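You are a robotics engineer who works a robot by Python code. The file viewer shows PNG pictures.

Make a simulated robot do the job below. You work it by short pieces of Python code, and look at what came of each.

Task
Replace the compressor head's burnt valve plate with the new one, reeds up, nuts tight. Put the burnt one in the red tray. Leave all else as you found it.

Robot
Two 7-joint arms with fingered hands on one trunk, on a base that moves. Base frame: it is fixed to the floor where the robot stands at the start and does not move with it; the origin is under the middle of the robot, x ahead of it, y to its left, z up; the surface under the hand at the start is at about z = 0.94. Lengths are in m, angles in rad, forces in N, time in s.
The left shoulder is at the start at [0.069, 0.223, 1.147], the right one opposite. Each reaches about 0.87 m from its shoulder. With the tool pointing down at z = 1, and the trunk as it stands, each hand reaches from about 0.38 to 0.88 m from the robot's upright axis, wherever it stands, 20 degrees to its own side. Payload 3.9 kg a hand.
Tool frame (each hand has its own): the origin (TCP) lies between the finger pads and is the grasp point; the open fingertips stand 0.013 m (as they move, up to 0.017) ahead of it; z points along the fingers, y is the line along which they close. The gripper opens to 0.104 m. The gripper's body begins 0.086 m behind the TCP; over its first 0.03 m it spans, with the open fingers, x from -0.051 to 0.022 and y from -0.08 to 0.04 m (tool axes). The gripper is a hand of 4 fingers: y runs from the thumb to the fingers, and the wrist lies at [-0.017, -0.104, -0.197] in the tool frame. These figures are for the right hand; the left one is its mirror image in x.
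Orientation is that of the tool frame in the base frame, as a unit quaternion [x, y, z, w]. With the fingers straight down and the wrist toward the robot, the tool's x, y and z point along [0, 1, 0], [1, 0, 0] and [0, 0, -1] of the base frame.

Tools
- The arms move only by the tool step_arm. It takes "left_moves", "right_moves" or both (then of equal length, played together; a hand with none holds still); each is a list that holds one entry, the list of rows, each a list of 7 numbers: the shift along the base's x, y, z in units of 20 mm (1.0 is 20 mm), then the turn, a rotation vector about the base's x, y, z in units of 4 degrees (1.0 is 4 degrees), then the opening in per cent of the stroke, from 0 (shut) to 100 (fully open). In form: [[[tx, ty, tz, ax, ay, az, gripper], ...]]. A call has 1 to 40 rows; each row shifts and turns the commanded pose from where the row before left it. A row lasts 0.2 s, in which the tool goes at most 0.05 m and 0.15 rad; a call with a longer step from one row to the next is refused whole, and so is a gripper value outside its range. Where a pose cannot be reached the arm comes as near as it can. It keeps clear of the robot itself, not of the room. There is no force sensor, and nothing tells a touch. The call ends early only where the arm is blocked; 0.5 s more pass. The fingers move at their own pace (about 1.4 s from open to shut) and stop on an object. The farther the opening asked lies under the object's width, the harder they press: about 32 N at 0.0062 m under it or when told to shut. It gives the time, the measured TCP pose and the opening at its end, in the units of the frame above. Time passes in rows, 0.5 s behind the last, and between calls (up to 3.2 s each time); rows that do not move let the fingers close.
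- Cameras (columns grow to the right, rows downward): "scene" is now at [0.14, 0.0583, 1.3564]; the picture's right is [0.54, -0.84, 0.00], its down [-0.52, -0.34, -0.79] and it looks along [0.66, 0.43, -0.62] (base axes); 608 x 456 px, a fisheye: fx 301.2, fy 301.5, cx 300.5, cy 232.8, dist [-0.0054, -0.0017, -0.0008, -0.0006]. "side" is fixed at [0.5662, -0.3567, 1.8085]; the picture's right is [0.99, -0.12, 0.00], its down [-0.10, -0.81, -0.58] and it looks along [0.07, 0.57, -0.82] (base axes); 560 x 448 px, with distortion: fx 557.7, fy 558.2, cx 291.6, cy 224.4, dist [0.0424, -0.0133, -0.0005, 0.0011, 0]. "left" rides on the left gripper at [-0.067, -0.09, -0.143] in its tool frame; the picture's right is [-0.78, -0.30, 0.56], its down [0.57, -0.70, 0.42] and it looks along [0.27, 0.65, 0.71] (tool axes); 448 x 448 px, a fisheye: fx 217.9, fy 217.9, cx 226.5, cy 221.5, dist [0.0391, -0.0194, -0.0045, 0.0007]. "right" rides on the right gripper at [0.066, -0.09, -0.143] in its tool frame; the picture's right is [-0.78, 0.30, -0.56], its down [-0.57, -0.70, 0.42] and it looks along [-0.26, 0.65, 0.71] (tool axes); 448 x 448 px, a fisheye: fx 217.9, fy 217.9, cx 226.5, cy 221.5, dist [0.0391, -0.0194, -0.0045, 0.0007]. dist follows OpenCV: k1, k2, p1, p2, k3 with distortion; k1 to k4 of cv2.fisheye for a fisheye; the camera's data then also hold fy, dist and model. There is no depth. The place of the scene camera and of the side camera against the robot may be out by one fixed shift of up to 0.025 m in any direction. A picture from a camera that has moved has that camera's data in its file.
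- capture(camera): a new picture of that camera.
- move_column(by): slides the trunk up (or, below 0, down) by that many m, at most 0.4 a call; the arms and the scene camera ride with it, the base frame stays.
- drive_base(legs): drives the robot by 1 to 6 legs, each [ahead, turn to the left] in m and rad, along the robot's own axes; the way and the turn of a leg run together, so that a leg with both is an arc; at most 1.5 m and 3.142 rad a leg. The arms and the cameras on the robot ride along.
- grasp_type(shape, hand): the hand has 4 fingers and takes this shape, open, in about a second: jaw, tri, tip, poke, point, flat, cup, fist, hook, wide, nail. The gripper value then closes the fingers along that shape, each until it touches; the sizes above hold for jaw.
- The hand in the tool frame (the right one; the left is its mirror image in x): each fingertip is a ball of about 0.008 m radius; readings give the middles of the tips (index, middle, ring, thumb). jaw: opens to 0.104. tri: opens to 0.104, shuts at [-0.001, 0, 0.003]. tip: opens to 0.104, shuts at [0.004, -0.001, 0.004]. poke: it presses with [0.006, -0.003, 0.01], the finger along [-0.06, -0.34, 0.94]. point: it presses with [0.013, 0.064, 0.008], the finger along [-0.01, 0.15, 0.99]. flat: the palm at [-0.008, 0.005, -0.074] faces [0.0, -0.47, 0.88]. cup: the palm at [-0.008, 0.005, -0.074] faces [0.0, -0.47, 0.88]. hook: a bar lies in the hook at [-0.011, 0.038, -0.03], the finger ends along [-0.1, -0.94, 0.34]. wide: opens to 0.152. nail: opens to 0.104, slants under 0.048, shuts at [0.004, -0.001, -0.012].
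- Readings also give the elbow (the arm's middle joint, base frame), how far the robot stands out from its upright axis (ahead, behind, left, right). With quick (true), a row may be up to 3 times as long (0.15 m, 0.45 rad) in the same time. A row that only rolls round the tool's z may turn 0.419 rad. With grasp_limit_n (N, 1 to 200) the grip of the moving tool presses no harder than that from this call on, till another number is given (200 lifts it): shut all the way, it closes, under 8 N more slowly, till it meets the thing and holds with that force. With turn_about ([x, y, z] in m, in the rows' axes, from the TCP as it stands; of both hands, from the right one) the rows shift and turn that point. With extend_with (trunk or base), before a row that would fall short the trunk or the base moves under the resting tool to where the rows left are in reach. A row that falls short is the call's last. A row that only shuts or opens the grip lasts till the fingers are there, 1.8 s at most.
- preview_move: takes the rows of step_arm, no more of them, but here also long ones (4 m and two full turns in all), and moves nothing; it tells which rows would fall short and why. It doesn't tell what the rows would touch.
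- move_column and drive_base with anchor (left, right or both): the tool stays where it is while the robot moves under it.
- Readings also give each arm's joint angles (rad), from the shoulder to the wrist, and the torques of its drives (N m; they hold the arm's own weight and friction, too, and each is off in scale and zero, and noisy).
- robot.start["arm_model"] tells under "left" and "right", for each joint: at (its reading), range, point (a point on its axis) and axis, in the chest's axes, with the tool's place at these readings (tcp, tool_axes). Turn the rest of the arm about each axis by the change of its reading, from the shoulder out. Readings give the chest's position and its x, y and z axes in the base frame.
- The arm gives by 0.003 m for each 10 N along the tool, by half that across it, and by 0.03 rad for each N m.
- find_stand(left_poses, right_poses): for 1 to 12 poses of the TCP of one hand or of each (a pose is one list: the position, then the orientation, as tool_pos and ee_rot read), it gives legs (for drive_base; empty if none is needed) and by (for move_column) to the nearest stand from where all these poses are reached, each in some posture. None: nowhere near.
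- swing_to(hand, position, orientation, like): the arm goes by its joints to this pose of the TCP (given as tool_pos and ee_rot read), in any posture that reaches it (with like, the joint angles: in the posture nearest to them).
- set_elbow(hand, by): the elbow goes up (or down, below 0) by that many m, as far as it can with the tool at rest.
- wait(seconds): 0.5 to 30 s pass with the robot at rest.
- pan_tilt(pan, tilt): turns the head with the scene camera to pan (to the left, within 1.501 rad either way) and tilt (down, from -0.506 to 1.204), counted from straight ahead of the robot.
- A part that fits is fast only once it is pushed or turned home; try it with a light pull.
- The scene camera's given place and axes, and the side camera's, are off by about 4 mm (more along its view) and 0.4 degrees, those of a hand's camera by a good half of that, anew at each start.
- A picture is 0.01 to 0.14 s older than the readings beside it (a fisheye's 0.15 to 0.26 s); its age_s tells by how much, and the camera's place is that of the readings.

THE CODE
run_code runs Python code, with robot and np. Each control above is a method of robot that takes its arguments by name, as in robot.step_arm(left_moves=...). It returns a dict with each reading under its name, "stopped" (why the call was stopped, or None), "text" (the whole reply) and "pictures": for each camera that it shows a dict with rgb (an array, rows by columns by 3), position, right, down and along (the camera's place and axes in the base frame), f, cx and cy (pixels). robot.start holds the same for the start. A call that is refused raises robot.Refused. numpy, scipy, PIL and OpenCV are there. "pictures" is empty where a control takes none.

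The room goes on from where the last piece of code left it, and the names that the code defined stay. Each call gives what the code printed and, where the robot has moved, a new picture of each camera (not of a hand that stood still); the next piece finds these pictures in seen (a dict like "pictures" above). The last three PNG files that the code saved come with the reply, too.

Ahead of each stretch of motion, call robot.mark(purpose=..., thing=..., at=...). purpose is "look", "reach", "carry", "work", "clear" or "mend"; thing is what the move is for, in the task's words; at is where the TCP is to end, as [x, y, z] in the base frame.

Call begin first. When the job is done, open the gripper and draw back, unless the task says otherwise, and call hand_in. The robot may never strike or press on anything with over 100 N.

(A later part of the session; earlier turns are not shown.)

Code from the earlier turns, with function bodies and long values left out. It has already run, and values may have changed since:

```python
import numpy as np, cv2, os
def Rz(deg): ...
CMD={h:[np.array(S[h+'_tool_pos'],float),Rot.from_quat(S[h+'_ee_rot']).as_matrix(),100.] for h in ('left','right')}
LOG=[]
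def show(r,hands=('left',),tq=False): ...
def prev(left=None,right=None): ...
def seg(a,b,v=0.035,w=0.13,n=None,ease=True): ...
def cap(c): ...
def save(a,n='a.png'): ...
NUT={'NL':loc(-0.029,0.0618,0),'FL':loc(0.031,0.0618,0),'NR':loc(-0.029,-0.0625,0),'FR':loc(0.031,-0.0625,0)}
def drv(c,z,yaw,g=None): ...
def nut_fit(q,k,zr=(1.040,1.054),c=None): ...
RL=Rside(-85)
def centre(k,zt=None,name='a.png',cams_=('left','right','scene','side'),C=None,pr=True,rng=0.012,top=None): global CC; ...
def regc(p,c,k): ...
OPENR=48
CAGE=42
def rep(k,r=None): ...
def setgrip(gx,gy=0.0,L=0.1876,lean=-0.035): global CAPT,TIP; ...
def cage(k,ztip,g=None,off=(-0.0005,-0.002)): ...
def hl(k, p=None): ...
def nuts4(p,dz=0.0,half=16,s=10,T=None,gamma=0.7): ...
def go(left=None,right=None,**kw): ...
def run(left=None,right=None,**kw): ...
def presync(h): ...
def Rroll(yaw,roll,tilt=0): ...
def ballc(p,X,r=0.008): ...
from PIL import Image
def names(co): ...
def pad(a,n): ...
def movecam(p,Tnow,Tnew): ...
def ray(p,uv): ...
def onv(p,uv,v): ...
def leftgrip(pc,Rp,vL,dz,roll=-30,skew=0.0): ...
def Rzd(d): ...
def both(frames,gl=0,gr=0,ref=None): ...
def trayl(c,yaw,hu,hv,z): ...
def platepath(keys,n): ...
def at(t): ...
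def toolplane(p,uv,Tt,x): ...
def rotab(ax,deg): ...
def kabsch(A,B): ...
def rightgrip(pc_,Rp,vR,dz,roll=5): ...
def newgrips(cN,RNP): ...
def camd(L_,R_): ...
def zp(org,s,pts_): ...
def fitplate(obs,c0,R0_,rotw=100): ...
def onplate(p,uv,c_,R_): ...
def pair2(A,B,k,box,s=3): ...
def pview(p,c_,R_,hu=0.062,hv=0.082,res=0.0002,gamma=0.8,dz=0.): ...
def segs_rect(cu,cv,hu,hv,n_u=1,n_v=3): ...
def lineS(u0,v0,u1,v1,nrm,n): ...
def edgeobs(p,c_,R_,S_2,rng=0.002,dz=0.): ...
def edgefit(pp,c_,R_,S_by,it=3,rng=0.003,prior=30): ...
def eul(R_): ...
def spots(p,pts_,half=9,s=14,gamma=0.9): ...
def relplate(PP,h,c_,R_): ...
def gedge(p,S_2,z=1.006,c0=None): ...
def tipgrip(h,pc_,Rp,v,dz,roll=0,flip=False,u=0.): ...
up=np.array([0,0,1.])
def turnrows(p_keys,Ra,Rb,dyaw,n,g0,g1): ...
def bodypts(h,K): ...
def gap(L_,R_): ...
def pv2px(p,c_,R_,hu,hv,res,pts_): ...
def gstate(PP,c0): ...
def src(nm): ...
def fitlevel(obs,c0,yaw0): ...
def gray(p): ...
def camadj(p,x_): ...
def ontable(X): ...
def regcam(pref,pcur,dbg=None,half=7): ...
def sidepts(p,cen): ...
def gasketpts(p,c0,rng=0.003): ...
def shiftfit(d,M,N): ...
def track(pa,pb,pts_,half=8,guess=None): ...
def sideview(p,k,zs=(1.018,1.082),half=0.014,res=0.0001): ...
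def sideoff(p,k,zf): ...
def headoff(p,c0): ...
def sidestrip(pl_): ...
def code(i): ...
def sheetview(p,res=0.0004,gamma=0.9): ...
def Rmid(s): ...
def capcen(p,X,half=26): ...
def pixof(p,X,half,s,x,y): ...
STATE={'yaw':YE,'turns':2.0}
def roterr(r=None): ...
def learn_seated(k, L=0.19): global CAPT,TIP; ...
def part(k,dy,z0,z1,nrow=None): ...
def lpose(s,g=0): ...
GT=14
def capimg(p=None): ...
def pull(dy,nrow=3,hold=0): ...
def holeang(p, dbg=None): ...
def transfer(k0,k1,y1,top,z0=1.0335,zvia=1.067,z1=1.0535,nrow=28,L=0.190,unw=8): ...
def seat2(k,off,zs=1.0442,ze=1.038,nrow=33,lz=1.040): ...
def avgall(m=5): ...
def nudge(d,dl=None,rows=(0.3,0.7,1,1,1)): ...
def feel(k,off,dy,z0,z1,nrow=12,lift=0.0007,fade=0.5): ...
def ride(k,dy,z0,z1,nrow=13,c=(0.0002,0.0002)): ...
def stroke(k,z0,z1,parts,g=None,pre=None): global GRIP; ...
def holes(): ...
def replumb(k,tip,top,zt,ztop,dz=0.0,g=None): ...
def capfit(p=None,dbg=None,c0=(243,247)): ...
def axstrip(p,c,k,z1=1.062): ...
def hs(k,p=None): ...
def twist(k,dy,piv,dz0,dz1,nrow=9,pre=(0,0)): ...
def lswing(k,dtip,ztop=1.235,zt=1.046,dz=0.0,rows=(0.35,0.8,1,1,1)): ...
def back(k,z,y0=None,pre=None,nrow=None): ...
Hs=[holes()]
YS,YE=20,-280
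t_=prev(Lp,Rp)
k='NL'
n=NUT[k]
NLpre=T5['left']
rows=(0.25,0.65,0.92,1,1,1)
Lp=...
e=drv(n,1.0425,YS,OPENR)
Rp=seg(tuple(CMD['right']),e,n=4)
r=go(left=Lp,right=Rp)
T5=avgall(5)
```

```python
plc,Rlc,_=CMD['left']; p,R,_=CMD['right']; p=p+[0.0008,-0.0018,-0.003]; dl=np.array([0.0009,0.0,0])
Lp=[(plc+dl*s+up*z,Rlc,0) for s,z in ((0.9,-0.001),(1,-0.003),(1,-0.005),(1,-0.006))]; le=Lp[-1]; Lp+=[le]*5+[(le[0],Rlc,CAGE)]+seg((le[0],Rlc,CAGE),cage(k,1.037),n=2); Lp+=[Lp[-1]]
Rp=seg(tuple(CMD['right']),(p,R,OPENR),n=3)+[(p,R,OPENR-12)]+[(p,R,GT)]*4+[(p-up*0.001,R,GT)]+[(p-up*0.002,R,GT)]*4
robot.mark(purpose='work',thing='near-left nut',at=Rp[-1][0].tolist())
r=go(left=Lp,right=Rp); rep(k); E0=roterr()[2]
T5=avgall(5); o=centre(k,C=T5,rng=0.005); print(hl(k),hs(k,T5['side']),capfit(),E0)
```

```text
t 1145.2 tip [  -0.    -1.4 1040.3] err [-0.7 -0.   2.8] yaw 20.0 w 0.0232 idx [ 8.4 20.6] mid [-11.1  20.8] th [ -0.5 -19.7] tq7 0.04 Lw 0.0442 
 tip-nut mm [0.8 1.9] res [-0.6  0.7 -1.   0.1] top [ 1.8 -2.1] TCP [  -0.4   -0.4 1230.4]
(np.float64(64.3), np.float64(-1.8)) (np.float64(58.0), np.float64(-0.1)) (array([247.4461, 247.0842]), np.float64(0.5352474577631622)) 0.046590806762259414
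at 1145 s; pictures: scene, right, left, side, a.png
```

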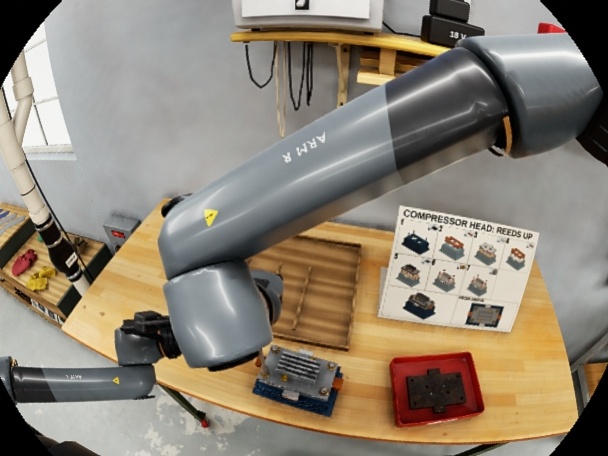

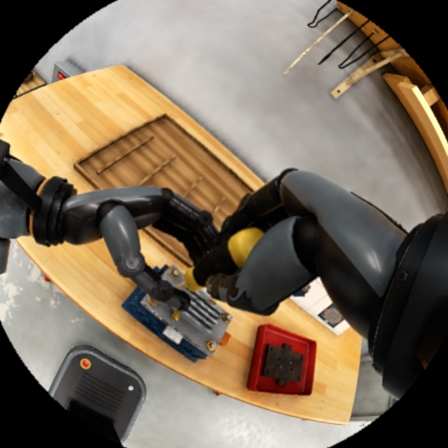

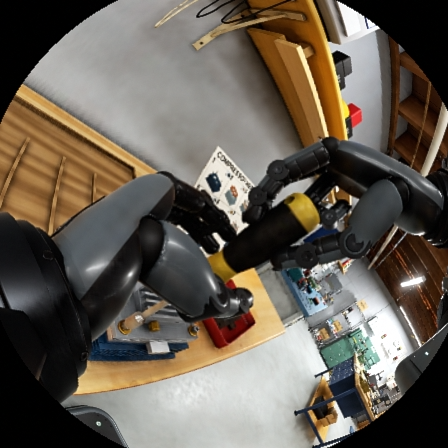

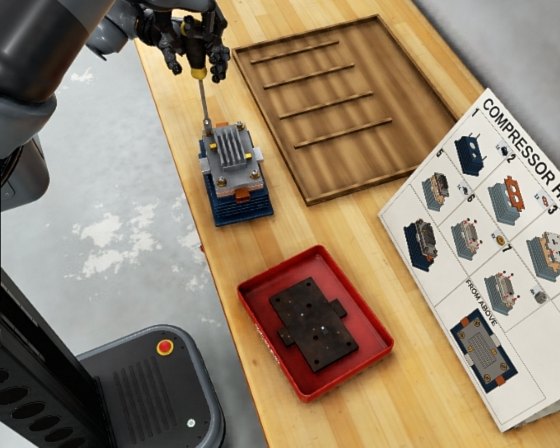

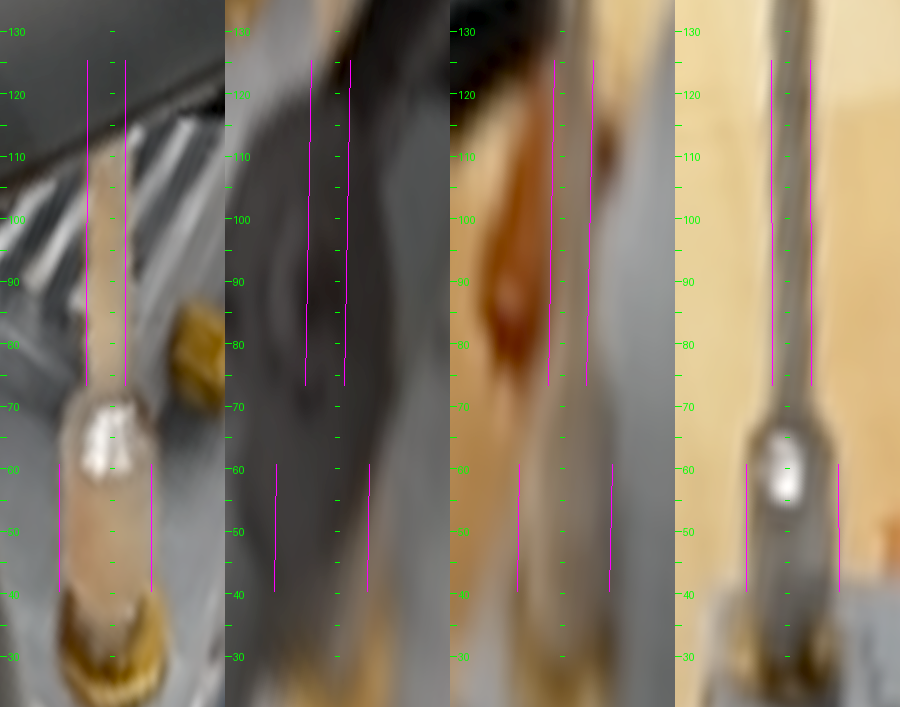

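```python
piv=np.array([0.0012,-0.0008])
def hm(): 
    a,b=hl(k),hs(k); return (a[0]+b[0])/2,a,b
h0=hm(); print(h0)
for i in range(4):
    r=twist(k,22,piv,0,-0.0004,nrow=3,pre=(-0.0008,0.0008) if i==0 else (0,0)); piv=piv+([-0.0008,0.0008] if i==0 else 0)
    h=hm(); ez=(r['right_tool_pos'][2]-CMD['right'][0][2])*1e3; print('  mean',h[0],'ez',round(ez,1))
    if h[0]<h0[0]-1.6 or r['right_joint torques'][-1]>0.22: break
T5=avgall(4); o=centre(k,C=T5,rng=0.005,cams_=('left','scene','side'))
```

```text
(np.float64(61.15), (np.float64(64.3), np.float64(-1.8)), (np.float64(58.0), np.float64(-0.1)))
 t 1146.3 tip [  -1.9   -0.9 1040.5] err [-1.1 -0.5  3.4] yaw -1.9 w 0.0232 idx [ 8.4 20.6] mid [-11.1  20.8] th [ -2.  -19.1] tq7 0.05 Lw 0.0442 
  turns 0.06 rot [0.12 0.14 0.14] hl (np.float64(64.0), np.float64(-1.3)) hs (np.float64(60.3), np.float64(-1.5)) cap [247.4 247.2]
  mean 62.15 ez 3.4
 t 1147.4 tip [  -1.8    0.9 1040. ] err [-1.2 -0.3  3.3] yaw -23.4 w 0.0234 idx [ 8.4 20.6] mid [-11.1  20.8] th [  1.3 -19.3] tq7 0.02 Lw 0.0442 
  turns 0.12 rot [ 0.5  -0.    0.59] hl (np.float64(62.1), np.float64(-0.6)) hs (np.float64(61.6), np.float64(-1.6)) cap [246.5 246.4]
  mean 61.85 ez 3.3
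 t 1148.4 tip [  -0.5    1.4 1038.7] err [-0.2 -0.   2.4] yaw -45.6 w 0.0234 idx [ 8.4 20.6] mid [-11.1  20.8] th [  1.3 -19.3] tq7 0.06 Lw 0.0442 
  turns 0.18 rot [ 0.44 -0.12  0.42] hl (np.float64(62.2), np.float64(-0.6)) hs (np.float64(61.6), np.float64(-1.5)) cap [246.9 246.5]
  mean 61.900000000000006 ez 2.4
 t 1149.6 tip [  -1.5    2.3 1036.4] err [-0.9  0.7  0.5] yaw -67.7 w 0.0234 idx [ 8.4 20.6] mid [-10.7  20.1] th [  1.3 -19.3] tq7 0.12 Lw 0.0442 
  turns 0.24 rot [ 0.37 -0.    0.26] hl (np.float64(58.3), np.float64(-1.0)) hs (np.float64(56.1), np.float64(-2.1)) cap [245.9 246.1]
  mean 57.150000000000006 ez 0.5
 tip-nut mm [-0.3  1.4] res [ 0.3 -0.3  0.2] top [ 0.8 -2.6] TCP [  -0.1    1.6 1226.5]
at 1150 s; pictures: scene, right, side, a.png
```

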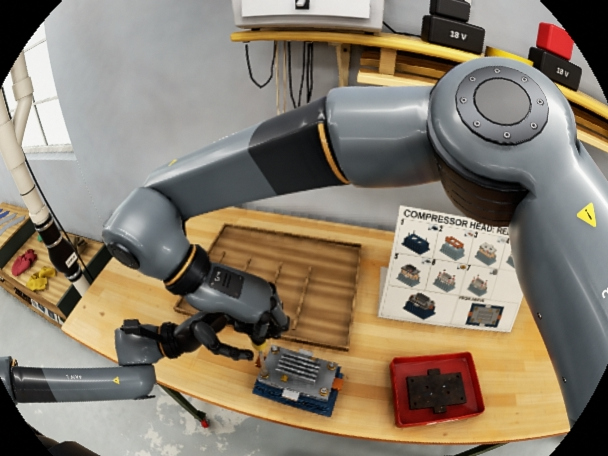

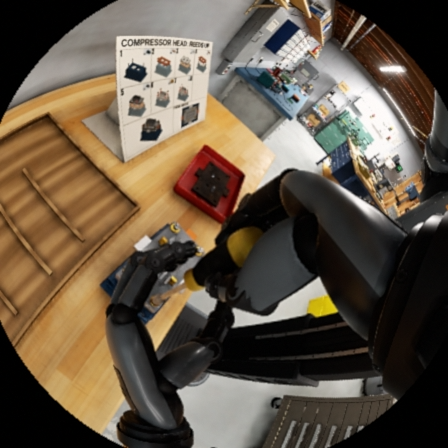

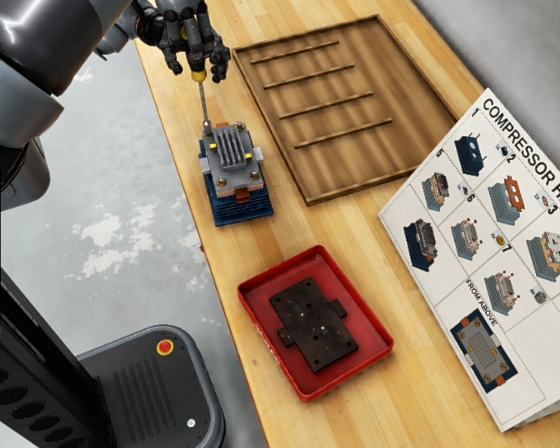

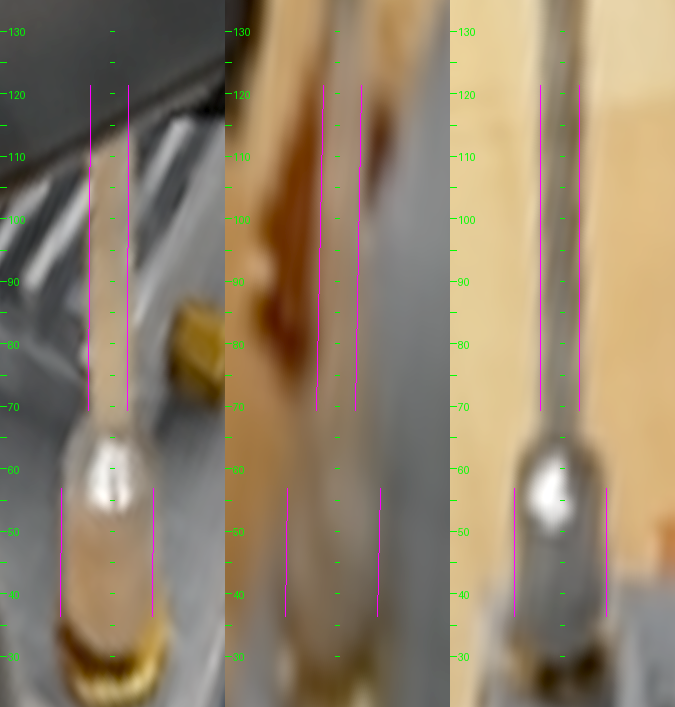

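```python
Hs=[holes()]
p,R,g=CMD['right']; c=p+R@[-0.0015,0,0]; out=[(p-up*0.0015,R,g),(p-up*0.0027,R,g)]
for i in range(1,5):
    Q=Rz(-35*i/4); out.append((c+Q@(p-c)-up*0.0027,Q@R,g))
r=go(right=out); STATE['yaw']-=35; rep(k); print('   rot',np.round(roterr(),2),'cap',np.round(capfit()[0],1),hm())
Hs.append(holes()); save(np.vstack(Hs),'a.png')
```

```text
t 1151.2 tip [   2.1    0.9 1032.5] err [ 2.1  0.9 -0.7] yaw -102.2 w 0.0213 idx [ 8.7 17.2] mid [-11.1  23. ] th [-10.4 -19.2] tq7 0.45 Lw 0.0442 
   rot [-0.09 -0.2   0.83] cap [251.6 249.9] (np.float64(55.8), (np.float64(56.0), np.float64(-1.4)), (np.float64(55.6), np.float64(-2.3)))
at 1151 s; pictures: scene, right, side, a.png
```

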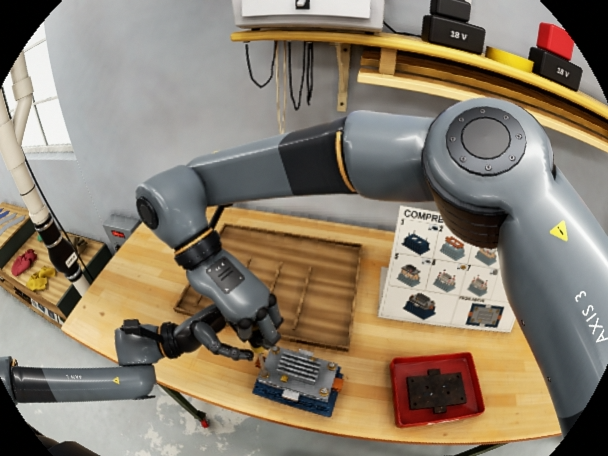

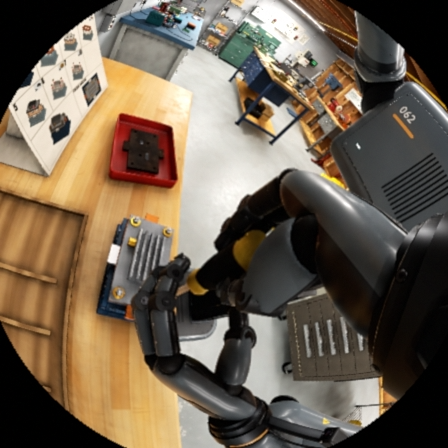

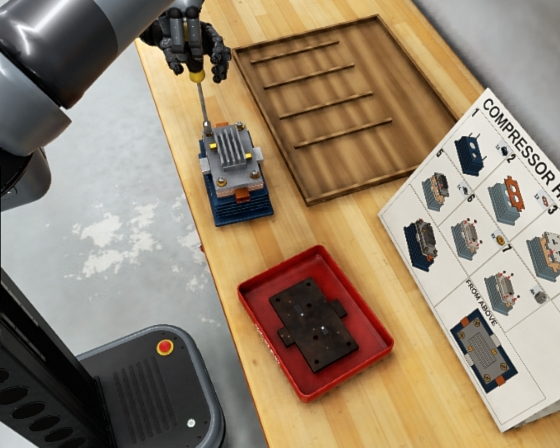

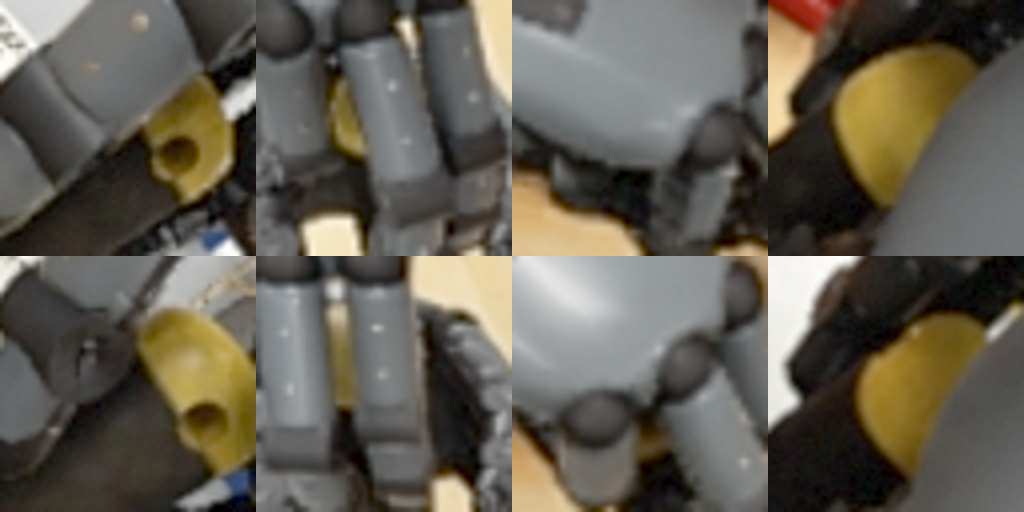

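```python
T5=avgall(3); o=centre(k,C=T5,rng=0.005,cams_=('left','scene','side'),name=None); top_=centre.top.copy()
pre=-(np.r_[top_,0]-[-0.0003,0.0,0]); pre=np.clip(pre,-0.005,0.005)
p,R,g=CMD['right']; plc=CMD['left'][0].copy(); R1=Rz(12)@R; p1=p+pre; y0=STATE['yaw']+12
setgrip(0.0005,L=0.190); e=drv(n,1.0338,y0,OPENR)
Rp=[(p+pre/2,Rz(6)@R,g),(p1,R1,g),(p1,R1,g),(p1,R1,g),(p1,R1,OPENR)]+seg((p1,R1,OPENR),e,n=2)+[e]*2
Lp=[tuple(CMD['left'])]*3+[(plc,RL,0)]*6
robot.mark(purpose='mend',thing='nut driver',at=e[0].tolist())
r=go(left=Lp,right=Rp); STATE['yaw']=y0; rep(k); print(capfit())
T5=avgall(3); o=centre(k,C=T5,rng=0.005,cams_=('left','scene','side'))
```

```text
tip-nut mm [-1.3  3.8] res [-0.5  0.4 -0.3] top [-0.9 -5.9] TCP [   2.9    0.9 1222.6]
 t 1156.3 tip [  -0.4   -0.1 1035. ] err [-1.2  0.1  1.2] yaw -90.8 w 0.0506 idx [10.  33.3] mid [-10.9  31.7] th [ -0.7 -35.3] tq7 0.06 Lw 0.0183 
(array([242.2089, 254.3405]), np.float64(0.3843272090411268))
 tip-nut mm [-0.8  2. ] res [-0.  0. -0.] top [-0.4 -0.5] TCP [  -1.7    0.1 1225.1]
at 1156 s; pictures: scene, right, left, side, a.png
```

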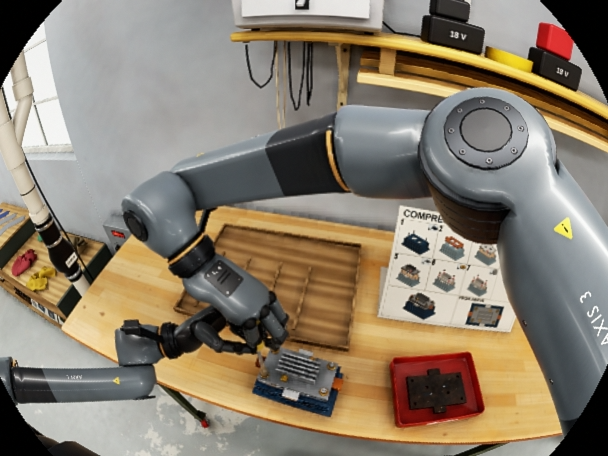

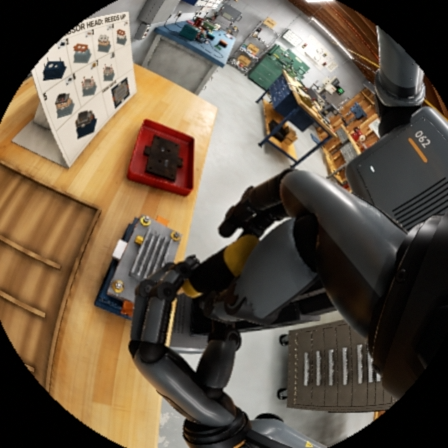

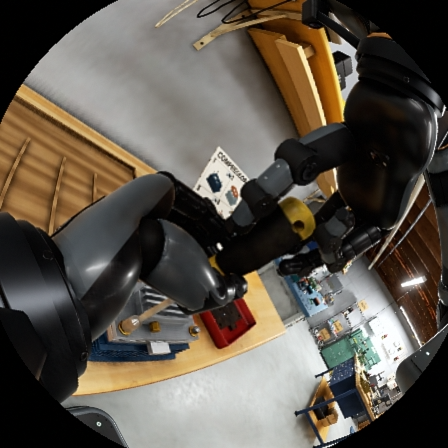

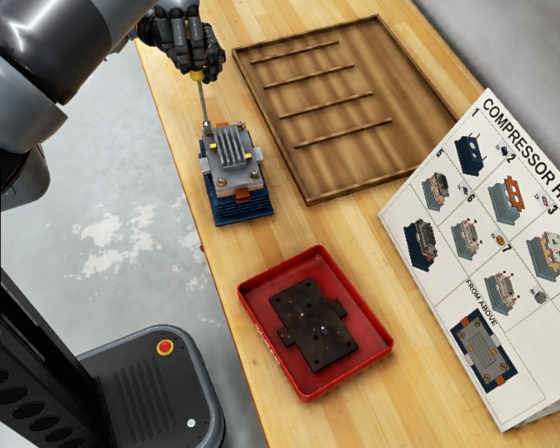

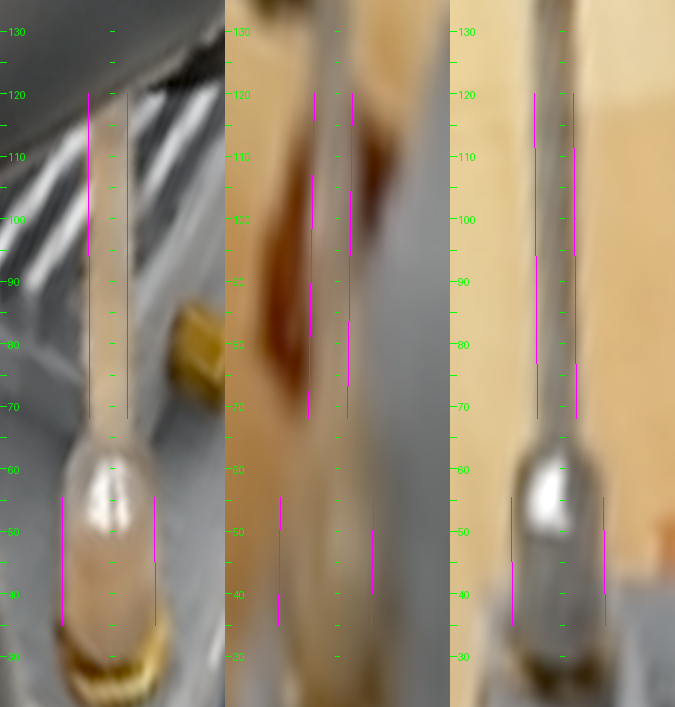

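```python
for n in ['pull','run','go','path','rel','roterr','capfit','cage','twist','back','drv','hl']:
    try: print(src(n))
    except Exception as e: print(n,e)
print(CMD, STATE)
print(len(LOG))
```

```text
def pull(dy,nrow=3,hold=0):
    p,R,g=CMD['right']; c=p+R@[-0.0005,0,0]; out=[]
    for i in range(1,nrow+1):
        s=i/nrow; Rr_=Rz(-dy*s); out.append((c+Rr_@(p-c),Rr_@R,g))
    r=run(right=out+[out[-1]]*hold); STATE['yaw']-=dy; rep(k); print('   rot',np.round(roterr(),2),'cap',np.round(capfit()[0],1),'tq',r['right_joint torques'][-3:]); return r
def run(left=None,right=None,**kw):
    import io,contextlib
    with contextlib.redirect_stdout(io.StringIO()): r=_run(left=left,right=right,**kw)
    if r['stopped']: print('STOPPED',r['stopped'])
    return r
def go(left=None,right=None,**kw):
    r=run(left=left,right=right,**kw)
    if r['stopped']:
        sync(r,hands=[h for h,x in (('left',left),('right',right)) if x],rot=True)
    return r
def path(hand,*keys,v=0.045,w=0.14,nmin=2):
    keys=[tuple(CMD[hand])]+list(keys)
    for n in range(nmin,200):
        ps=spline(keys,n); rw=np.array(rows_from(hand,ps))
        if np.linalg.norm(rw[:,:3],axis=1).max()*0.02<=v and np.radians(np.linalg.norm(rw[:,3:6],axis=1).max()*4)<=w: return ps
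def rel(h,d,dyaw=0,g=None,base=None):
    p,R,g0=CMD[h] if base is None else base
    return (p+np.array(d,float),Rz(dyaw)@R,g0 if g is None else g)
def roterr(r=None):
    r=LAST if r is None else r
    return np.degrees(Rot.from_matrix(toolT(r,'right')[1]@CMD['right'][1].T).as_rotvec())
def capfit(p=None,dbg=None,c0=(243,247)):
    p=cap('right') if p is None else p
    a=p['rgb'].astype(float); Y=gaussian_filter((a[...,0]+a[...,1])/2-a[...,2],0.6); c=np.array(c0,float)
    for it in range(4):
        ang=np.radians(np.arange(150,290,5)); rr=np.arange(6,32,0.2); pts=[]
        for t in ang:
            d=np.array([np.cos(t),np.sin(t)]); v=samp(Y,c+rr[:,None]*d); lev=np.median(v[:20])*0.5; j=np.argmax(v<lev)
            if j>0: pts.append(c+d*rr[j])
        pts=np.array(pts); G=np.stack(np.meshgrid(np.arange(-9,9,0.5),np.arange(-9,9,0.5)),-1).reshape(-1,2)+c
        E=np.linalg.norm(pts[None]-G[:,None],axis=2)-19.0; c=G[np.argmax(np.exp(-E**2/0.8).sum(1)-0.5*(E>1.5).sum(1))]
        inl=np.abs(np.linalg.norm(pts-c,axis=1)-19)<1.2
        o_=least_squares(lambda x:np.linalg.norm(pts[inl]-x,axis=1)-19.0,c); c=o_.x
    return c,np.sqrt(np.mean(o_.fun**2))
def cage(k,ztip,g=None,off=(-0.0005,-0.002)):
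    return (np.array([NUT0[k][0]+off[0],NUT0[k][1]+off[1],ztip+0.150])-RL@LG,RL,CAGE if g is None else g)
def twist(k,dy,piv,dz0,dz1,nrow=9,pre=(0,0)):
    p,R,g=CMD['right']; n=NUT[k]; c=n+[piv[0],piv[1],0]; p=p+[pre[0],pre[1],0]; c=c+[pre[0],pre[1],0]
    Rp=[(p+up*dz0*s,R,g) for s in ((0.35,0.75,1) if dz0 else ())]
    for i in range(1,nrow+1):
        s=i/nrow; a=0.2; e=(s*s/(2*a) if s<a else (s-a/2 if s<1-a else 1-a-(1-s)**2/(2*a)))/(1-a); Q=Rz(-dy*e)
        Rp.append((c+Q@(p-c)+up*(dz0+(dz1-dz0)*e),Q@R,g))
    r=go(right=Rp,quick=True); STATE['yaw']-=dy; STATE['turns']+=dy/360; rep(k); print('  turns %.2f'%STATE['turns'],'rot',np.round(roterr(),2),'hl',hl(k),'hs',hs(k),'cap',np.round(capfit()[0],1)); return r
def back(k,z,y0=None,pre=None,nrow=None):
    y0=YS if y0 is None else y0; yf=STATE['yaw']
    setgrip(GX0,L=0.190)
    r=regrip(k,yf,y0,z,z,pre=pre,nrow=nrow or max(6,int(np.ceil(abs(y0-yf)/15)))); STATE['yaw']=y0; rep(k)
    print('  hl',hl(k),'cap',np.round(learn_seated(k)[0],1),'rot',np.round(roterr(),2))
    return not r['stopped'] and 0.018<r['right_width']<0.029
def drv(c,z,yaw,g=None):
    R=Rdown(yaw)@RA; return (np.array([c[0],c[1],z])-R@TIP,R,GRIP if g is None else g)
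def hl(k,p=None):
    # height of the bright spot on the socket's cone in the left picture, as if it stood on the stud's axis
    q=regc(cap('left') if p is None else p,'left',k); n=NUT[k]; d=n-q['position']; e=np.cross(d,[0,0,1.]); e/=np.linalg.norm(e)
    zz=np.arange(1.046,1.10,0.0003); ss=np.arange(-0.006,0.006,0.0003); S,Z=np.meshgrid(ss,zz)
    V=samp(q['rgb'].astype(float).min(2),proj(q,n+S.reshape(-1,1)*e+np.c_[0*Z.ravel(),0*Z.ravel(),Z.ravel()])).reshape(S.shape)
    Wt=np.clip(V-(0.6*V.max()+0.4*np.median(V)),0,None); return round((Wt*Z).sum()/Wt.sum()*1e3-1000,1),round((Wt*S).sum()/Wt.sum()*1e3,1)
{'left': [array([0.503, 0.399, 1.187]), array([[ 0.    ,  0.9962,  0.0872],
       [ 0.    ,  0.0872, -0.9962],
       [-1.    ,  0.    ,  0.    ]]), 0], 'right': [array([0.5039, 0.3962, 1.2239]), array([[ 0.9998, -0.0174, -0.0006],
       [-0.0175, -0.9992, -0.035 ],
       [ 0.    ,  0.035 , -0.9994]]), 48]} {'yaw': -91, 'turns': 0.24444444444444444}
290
at 1156 s; pictures: none, as the robot has not moved
```

```python
import inspect
print(src('code'))
try:
    N=len(CODES)
except Exception as e: print(e)
for k_ in ['left','right','scene','side']:
    p=cap(k_)
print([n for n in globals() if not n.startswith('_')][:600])
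```

```text
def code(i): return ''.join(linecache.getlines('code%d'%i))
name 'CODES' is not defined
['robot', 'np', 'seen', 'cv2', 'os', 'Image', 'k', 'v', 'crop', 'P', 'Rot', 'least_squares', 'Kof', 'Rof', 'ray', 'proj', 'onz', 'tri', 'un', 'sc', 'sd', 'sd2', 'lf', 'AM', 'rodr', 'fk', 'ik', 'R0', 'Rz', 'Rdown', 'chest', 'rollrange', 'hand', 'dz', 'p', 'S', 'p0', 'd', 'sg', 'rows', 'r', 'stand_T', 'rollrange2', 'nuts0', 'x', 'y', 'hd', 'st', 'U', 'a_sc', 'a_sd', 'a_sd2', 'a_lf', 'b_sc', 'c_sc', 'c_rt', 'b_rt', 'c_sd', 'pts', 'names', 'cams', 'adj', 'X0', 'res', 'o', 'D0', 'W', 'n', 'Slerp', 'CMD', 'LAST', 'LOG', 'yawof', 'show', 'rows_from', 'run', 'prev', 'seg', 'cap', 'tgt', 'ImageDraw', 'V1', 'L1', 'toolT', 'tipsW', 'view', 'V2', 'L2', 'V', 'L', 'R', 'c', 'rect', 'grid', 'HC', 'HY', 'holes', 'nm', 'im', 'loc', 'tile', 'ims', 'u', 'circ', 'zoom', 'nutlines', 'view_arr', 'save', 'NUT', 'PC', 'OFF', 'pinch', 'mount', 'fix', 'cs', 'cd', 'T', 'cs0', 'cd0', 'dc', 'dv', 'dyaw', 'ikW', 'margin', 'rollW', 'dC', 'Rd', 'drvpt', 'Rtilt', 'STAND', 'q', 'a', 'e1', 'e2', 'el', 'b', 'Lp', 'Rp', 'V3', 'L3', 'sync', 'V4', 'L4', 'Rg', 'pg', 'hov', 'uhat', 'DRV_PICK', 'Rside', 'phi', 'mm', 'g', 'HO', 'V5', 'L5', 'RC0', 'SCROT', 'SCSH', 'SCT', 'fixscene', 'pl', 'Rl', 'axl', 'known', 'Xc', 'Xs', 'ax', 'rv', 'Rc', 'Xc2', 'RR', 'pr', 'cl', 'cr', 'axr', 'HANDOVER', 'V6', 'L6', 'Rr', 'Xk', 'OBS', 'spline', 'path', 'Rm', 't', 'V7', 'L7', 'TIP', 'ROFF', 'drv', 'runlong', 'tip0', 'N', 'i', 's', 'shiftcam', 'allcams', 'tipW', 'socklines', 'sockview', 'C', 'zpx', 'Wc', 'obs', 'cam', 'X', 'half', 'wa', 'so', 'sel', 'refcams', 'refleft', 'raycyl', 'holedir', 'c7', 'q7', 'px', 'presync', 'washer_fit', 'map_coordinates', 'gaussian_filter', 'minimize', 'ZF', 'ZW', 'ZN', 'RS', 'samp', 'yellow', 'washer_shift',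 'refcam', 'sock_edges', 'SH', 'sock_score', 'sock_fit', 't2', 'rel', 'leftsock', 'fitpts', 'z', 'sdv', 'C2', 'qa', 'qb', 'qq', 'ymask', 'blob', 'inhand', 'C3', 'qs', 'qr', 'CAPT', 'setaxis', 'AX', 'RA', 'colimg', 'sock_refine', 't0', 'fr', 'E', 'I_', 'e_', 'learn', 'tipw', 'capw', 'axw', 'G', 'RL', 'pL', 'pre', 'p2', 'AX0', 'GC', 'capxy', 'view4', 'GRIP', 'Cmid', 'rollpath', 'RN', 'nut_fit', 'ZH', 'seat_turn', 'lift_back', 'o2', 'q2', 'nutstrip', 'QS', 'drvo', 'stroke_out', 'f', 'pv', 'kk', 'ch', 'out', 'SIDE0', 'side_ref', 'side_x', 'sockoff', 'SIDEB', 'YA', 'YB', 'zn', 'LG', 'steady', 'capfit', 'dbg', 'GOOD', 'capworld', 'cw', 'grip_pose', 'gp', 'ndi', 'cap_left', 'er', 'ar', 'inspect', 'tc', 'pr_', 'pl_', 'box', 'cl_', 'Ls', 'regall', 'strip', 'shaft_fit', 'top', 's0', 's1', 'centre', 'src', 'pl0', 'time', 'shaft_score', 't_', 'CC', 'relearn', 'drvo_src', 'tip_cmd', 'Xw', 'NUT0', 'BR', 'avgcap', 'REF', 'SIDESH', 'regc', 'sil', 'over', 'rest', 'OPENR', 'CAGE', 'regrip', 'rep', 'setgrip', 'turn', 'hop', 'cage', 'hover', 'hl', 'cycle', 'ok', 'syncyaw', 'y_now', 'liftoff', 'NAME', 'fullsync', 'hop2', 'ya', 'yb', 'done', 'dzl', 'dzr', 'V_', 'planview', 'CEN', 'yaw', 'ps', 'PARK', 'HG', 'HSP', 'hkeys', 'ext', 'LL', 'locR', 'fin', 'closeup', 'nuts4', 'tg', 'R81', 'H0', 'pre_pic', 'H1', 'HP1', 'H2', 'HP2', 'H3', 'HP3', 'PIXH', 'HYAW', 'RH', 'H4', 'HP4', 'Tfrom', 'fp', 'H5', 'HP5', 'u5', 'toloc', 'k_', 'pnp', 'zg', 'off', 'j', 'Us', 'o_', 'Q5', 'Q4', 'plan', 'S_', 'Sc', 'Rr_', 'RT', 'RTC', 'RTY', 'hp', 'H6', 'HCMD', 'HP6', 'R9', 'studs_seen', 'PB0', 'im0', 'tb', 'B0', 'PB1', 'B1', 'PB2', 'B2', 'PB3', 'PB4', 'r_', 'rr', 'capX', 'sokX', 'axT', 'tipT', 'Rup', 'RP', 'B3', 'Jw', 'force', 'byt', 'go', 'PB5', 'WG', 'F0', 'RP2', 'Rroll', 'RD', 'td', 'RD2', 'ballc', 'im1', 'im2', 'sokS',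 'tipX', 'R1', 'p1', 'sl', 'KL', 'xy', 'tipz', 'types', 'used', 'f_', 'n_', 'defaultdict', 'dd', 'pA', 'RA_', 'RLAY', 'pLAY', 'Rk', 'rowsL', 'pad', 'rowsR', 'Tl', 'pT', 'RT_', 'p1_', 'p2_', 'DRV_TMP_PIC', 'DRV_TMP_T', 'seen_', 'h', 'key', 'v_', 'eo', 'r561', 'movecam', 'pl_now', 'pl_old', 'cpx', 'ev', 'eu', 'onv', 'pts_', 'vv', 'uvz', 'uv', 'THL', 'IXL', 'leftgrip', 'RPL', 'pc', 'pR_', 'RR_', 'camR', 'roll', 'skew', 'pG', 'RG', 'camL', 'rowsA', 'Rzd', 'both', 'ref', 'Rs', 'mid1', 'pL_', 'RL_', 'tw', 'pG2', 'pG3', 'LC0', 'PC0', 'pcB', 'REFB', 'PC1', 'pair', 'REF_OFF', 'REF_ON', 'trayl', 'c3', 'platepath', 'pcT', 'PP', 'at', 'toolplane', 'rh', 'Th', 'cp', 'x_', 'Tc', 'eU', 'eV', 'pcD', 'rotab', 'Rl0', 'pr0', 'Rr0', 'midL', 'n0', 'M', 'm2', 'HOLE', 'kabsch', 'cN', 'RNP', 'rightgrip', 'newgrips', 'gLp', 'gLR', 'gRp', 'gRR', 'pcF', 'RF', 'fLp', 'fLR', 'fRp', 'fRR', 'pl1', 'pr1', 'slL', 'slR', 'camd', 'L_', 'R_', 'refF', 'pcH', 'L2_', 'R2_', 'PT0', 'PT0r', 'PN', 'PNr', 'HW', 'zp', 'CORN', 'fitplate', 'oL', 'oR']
at 1156 s; pictures: none, as the robot has not moved
```

```python
import linecache
ks=sorted([int(k_[4:]) for k_ in linecache.cache if k_.startswith('code') and k_[4:].isdigit()])
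print(ks[-5:])
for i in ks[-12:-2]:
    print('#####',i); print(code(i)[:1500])
P_={c:cap(c) for c in ['left','right','scene','side']}
Image.fromarray(np.hstack([P_['left']['rgb'],P_['right']['rgb']])).resize((1792,896),Image.BICUBIC).save('lr.png')
Image.fromarray(P_['scene']['rgb']).resize((1216,912),Image.BICUBIC).save('sc.png')
Image.fromarray(P_['side']['rgb']).resize((1120,896),Image.BICUBIC).save('sd.png')
```

```text
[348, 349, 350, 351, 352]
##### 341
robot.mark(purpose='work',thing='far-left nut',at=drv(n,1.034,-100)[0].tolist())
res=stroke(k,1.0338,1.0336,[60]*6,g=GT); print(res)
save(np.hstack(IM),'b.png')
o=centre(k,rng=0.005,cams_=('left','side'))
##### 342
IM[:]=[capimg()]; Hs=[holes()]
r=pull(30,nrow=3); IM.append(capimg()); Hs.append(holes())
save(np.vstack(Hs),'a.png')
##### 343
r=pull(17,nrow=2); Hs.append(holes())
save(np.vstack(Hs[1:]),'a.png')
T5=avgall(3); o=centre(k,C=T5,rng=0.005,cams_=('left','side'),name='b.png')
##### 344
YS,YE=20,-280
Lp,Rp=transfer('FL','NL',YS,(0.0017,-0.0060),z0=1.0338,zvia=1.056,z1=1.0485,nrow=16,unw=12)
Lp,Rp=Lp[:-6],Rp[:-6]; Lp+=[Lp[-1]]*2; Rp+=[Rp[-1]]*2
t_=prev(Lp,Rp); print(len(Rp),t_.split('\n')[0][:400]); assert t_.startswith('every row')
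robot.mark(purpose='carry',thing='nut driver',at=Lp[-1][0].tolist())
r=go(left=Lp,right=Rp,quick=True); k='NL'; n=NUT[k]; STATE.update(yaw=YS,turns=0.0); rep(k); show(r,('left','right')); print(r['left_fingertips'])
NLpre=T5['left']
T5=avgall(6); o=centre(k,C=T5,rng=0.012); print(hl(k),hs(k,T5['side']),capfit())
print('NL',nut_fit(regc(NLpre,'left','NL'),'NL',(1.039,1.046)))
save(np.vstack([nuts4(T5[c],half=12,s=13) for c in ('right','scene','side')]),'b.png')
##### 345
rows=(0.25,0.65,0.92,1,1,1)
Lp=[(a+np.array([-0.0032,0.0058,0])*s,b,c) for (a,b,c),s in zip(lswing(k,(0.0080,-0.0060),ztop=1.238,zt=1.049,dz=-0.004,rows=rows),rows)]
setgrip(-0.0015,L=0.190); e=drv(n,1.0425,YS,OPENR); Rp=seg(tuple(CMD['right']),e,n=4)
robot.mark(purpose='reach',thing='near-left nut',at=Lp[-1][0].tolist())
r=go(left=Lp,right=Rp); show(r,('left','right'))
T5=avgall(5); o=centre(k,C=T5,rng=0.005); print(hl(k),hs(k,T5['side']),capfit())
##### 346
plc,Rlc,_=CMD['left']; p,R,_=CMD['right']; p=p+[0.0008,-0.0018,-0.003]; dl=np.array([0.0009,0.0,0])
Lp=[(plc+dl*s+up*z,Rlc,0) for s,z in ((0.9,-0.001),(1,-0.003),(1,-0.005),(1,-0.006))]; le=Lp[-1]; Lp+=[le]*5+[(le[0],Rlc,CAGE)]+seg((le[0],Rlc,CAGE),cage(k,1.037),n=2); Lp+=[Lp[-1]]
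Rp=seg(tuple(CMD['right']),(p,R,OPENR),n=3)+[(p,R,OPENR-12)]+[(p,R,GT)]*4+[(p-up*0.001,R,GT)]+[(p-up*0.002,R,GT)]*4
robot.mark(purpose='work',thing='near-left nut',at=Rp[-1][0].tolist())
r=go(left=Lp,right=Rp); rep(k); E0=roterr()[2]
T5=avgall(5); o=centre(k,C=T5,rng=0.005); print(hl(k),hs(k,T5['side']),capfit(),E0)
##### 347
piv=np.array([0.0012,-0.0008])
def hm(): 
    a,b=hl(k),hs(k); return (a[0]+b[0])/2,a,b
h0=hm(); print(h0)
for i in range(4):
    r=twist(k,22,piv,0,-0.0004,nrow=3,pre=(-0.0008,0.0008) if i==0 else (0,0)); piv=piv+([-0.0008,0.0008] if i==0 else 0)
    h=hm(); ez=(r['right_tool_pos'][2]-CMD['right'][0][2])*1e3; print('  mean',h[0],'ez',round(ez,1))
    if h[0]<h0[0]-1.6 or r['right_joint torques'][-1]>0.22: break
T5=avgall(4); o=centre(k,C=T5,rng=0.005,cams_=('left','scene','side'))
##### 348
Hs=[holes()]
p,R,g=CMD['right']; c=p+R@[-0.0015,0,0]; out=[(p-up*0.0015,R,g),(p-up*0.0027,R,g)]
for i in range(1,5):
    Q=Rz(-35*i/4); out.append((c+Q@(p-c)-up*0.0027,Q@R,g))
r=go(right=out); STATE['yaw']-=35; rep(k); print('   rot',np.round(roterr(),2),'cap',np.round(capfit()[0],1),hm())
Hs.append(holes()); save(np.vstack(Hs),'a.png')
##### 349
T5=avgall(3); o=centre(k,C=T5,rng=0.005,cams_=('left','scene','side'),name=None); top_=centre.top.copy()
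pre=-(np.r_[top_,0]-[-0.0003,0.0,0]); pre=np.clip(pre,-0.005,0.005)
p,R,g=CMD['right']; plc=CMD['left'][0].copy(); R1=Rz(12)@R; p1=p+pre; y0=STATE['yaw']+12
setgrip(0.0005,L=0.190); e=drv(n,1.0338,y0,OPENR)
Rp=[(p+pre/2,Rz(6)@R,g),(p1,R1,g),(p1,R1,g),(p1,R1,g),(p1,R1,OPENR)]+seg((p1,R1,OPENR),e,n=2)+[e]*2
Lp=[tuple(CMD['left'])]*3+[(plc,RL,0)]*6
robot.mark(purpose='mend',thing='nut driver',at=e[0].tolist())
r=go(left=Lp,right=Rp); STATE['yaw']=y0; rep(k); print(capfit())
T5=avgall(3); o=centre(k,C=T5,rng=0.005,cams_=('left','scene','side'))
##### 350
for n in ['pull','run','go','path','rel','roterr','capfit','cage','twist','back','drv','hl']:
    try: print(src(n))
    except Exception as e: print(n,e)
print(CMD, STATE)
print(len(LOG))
at 1156 s; pictures: lr.png, sc.png, sd.png
```

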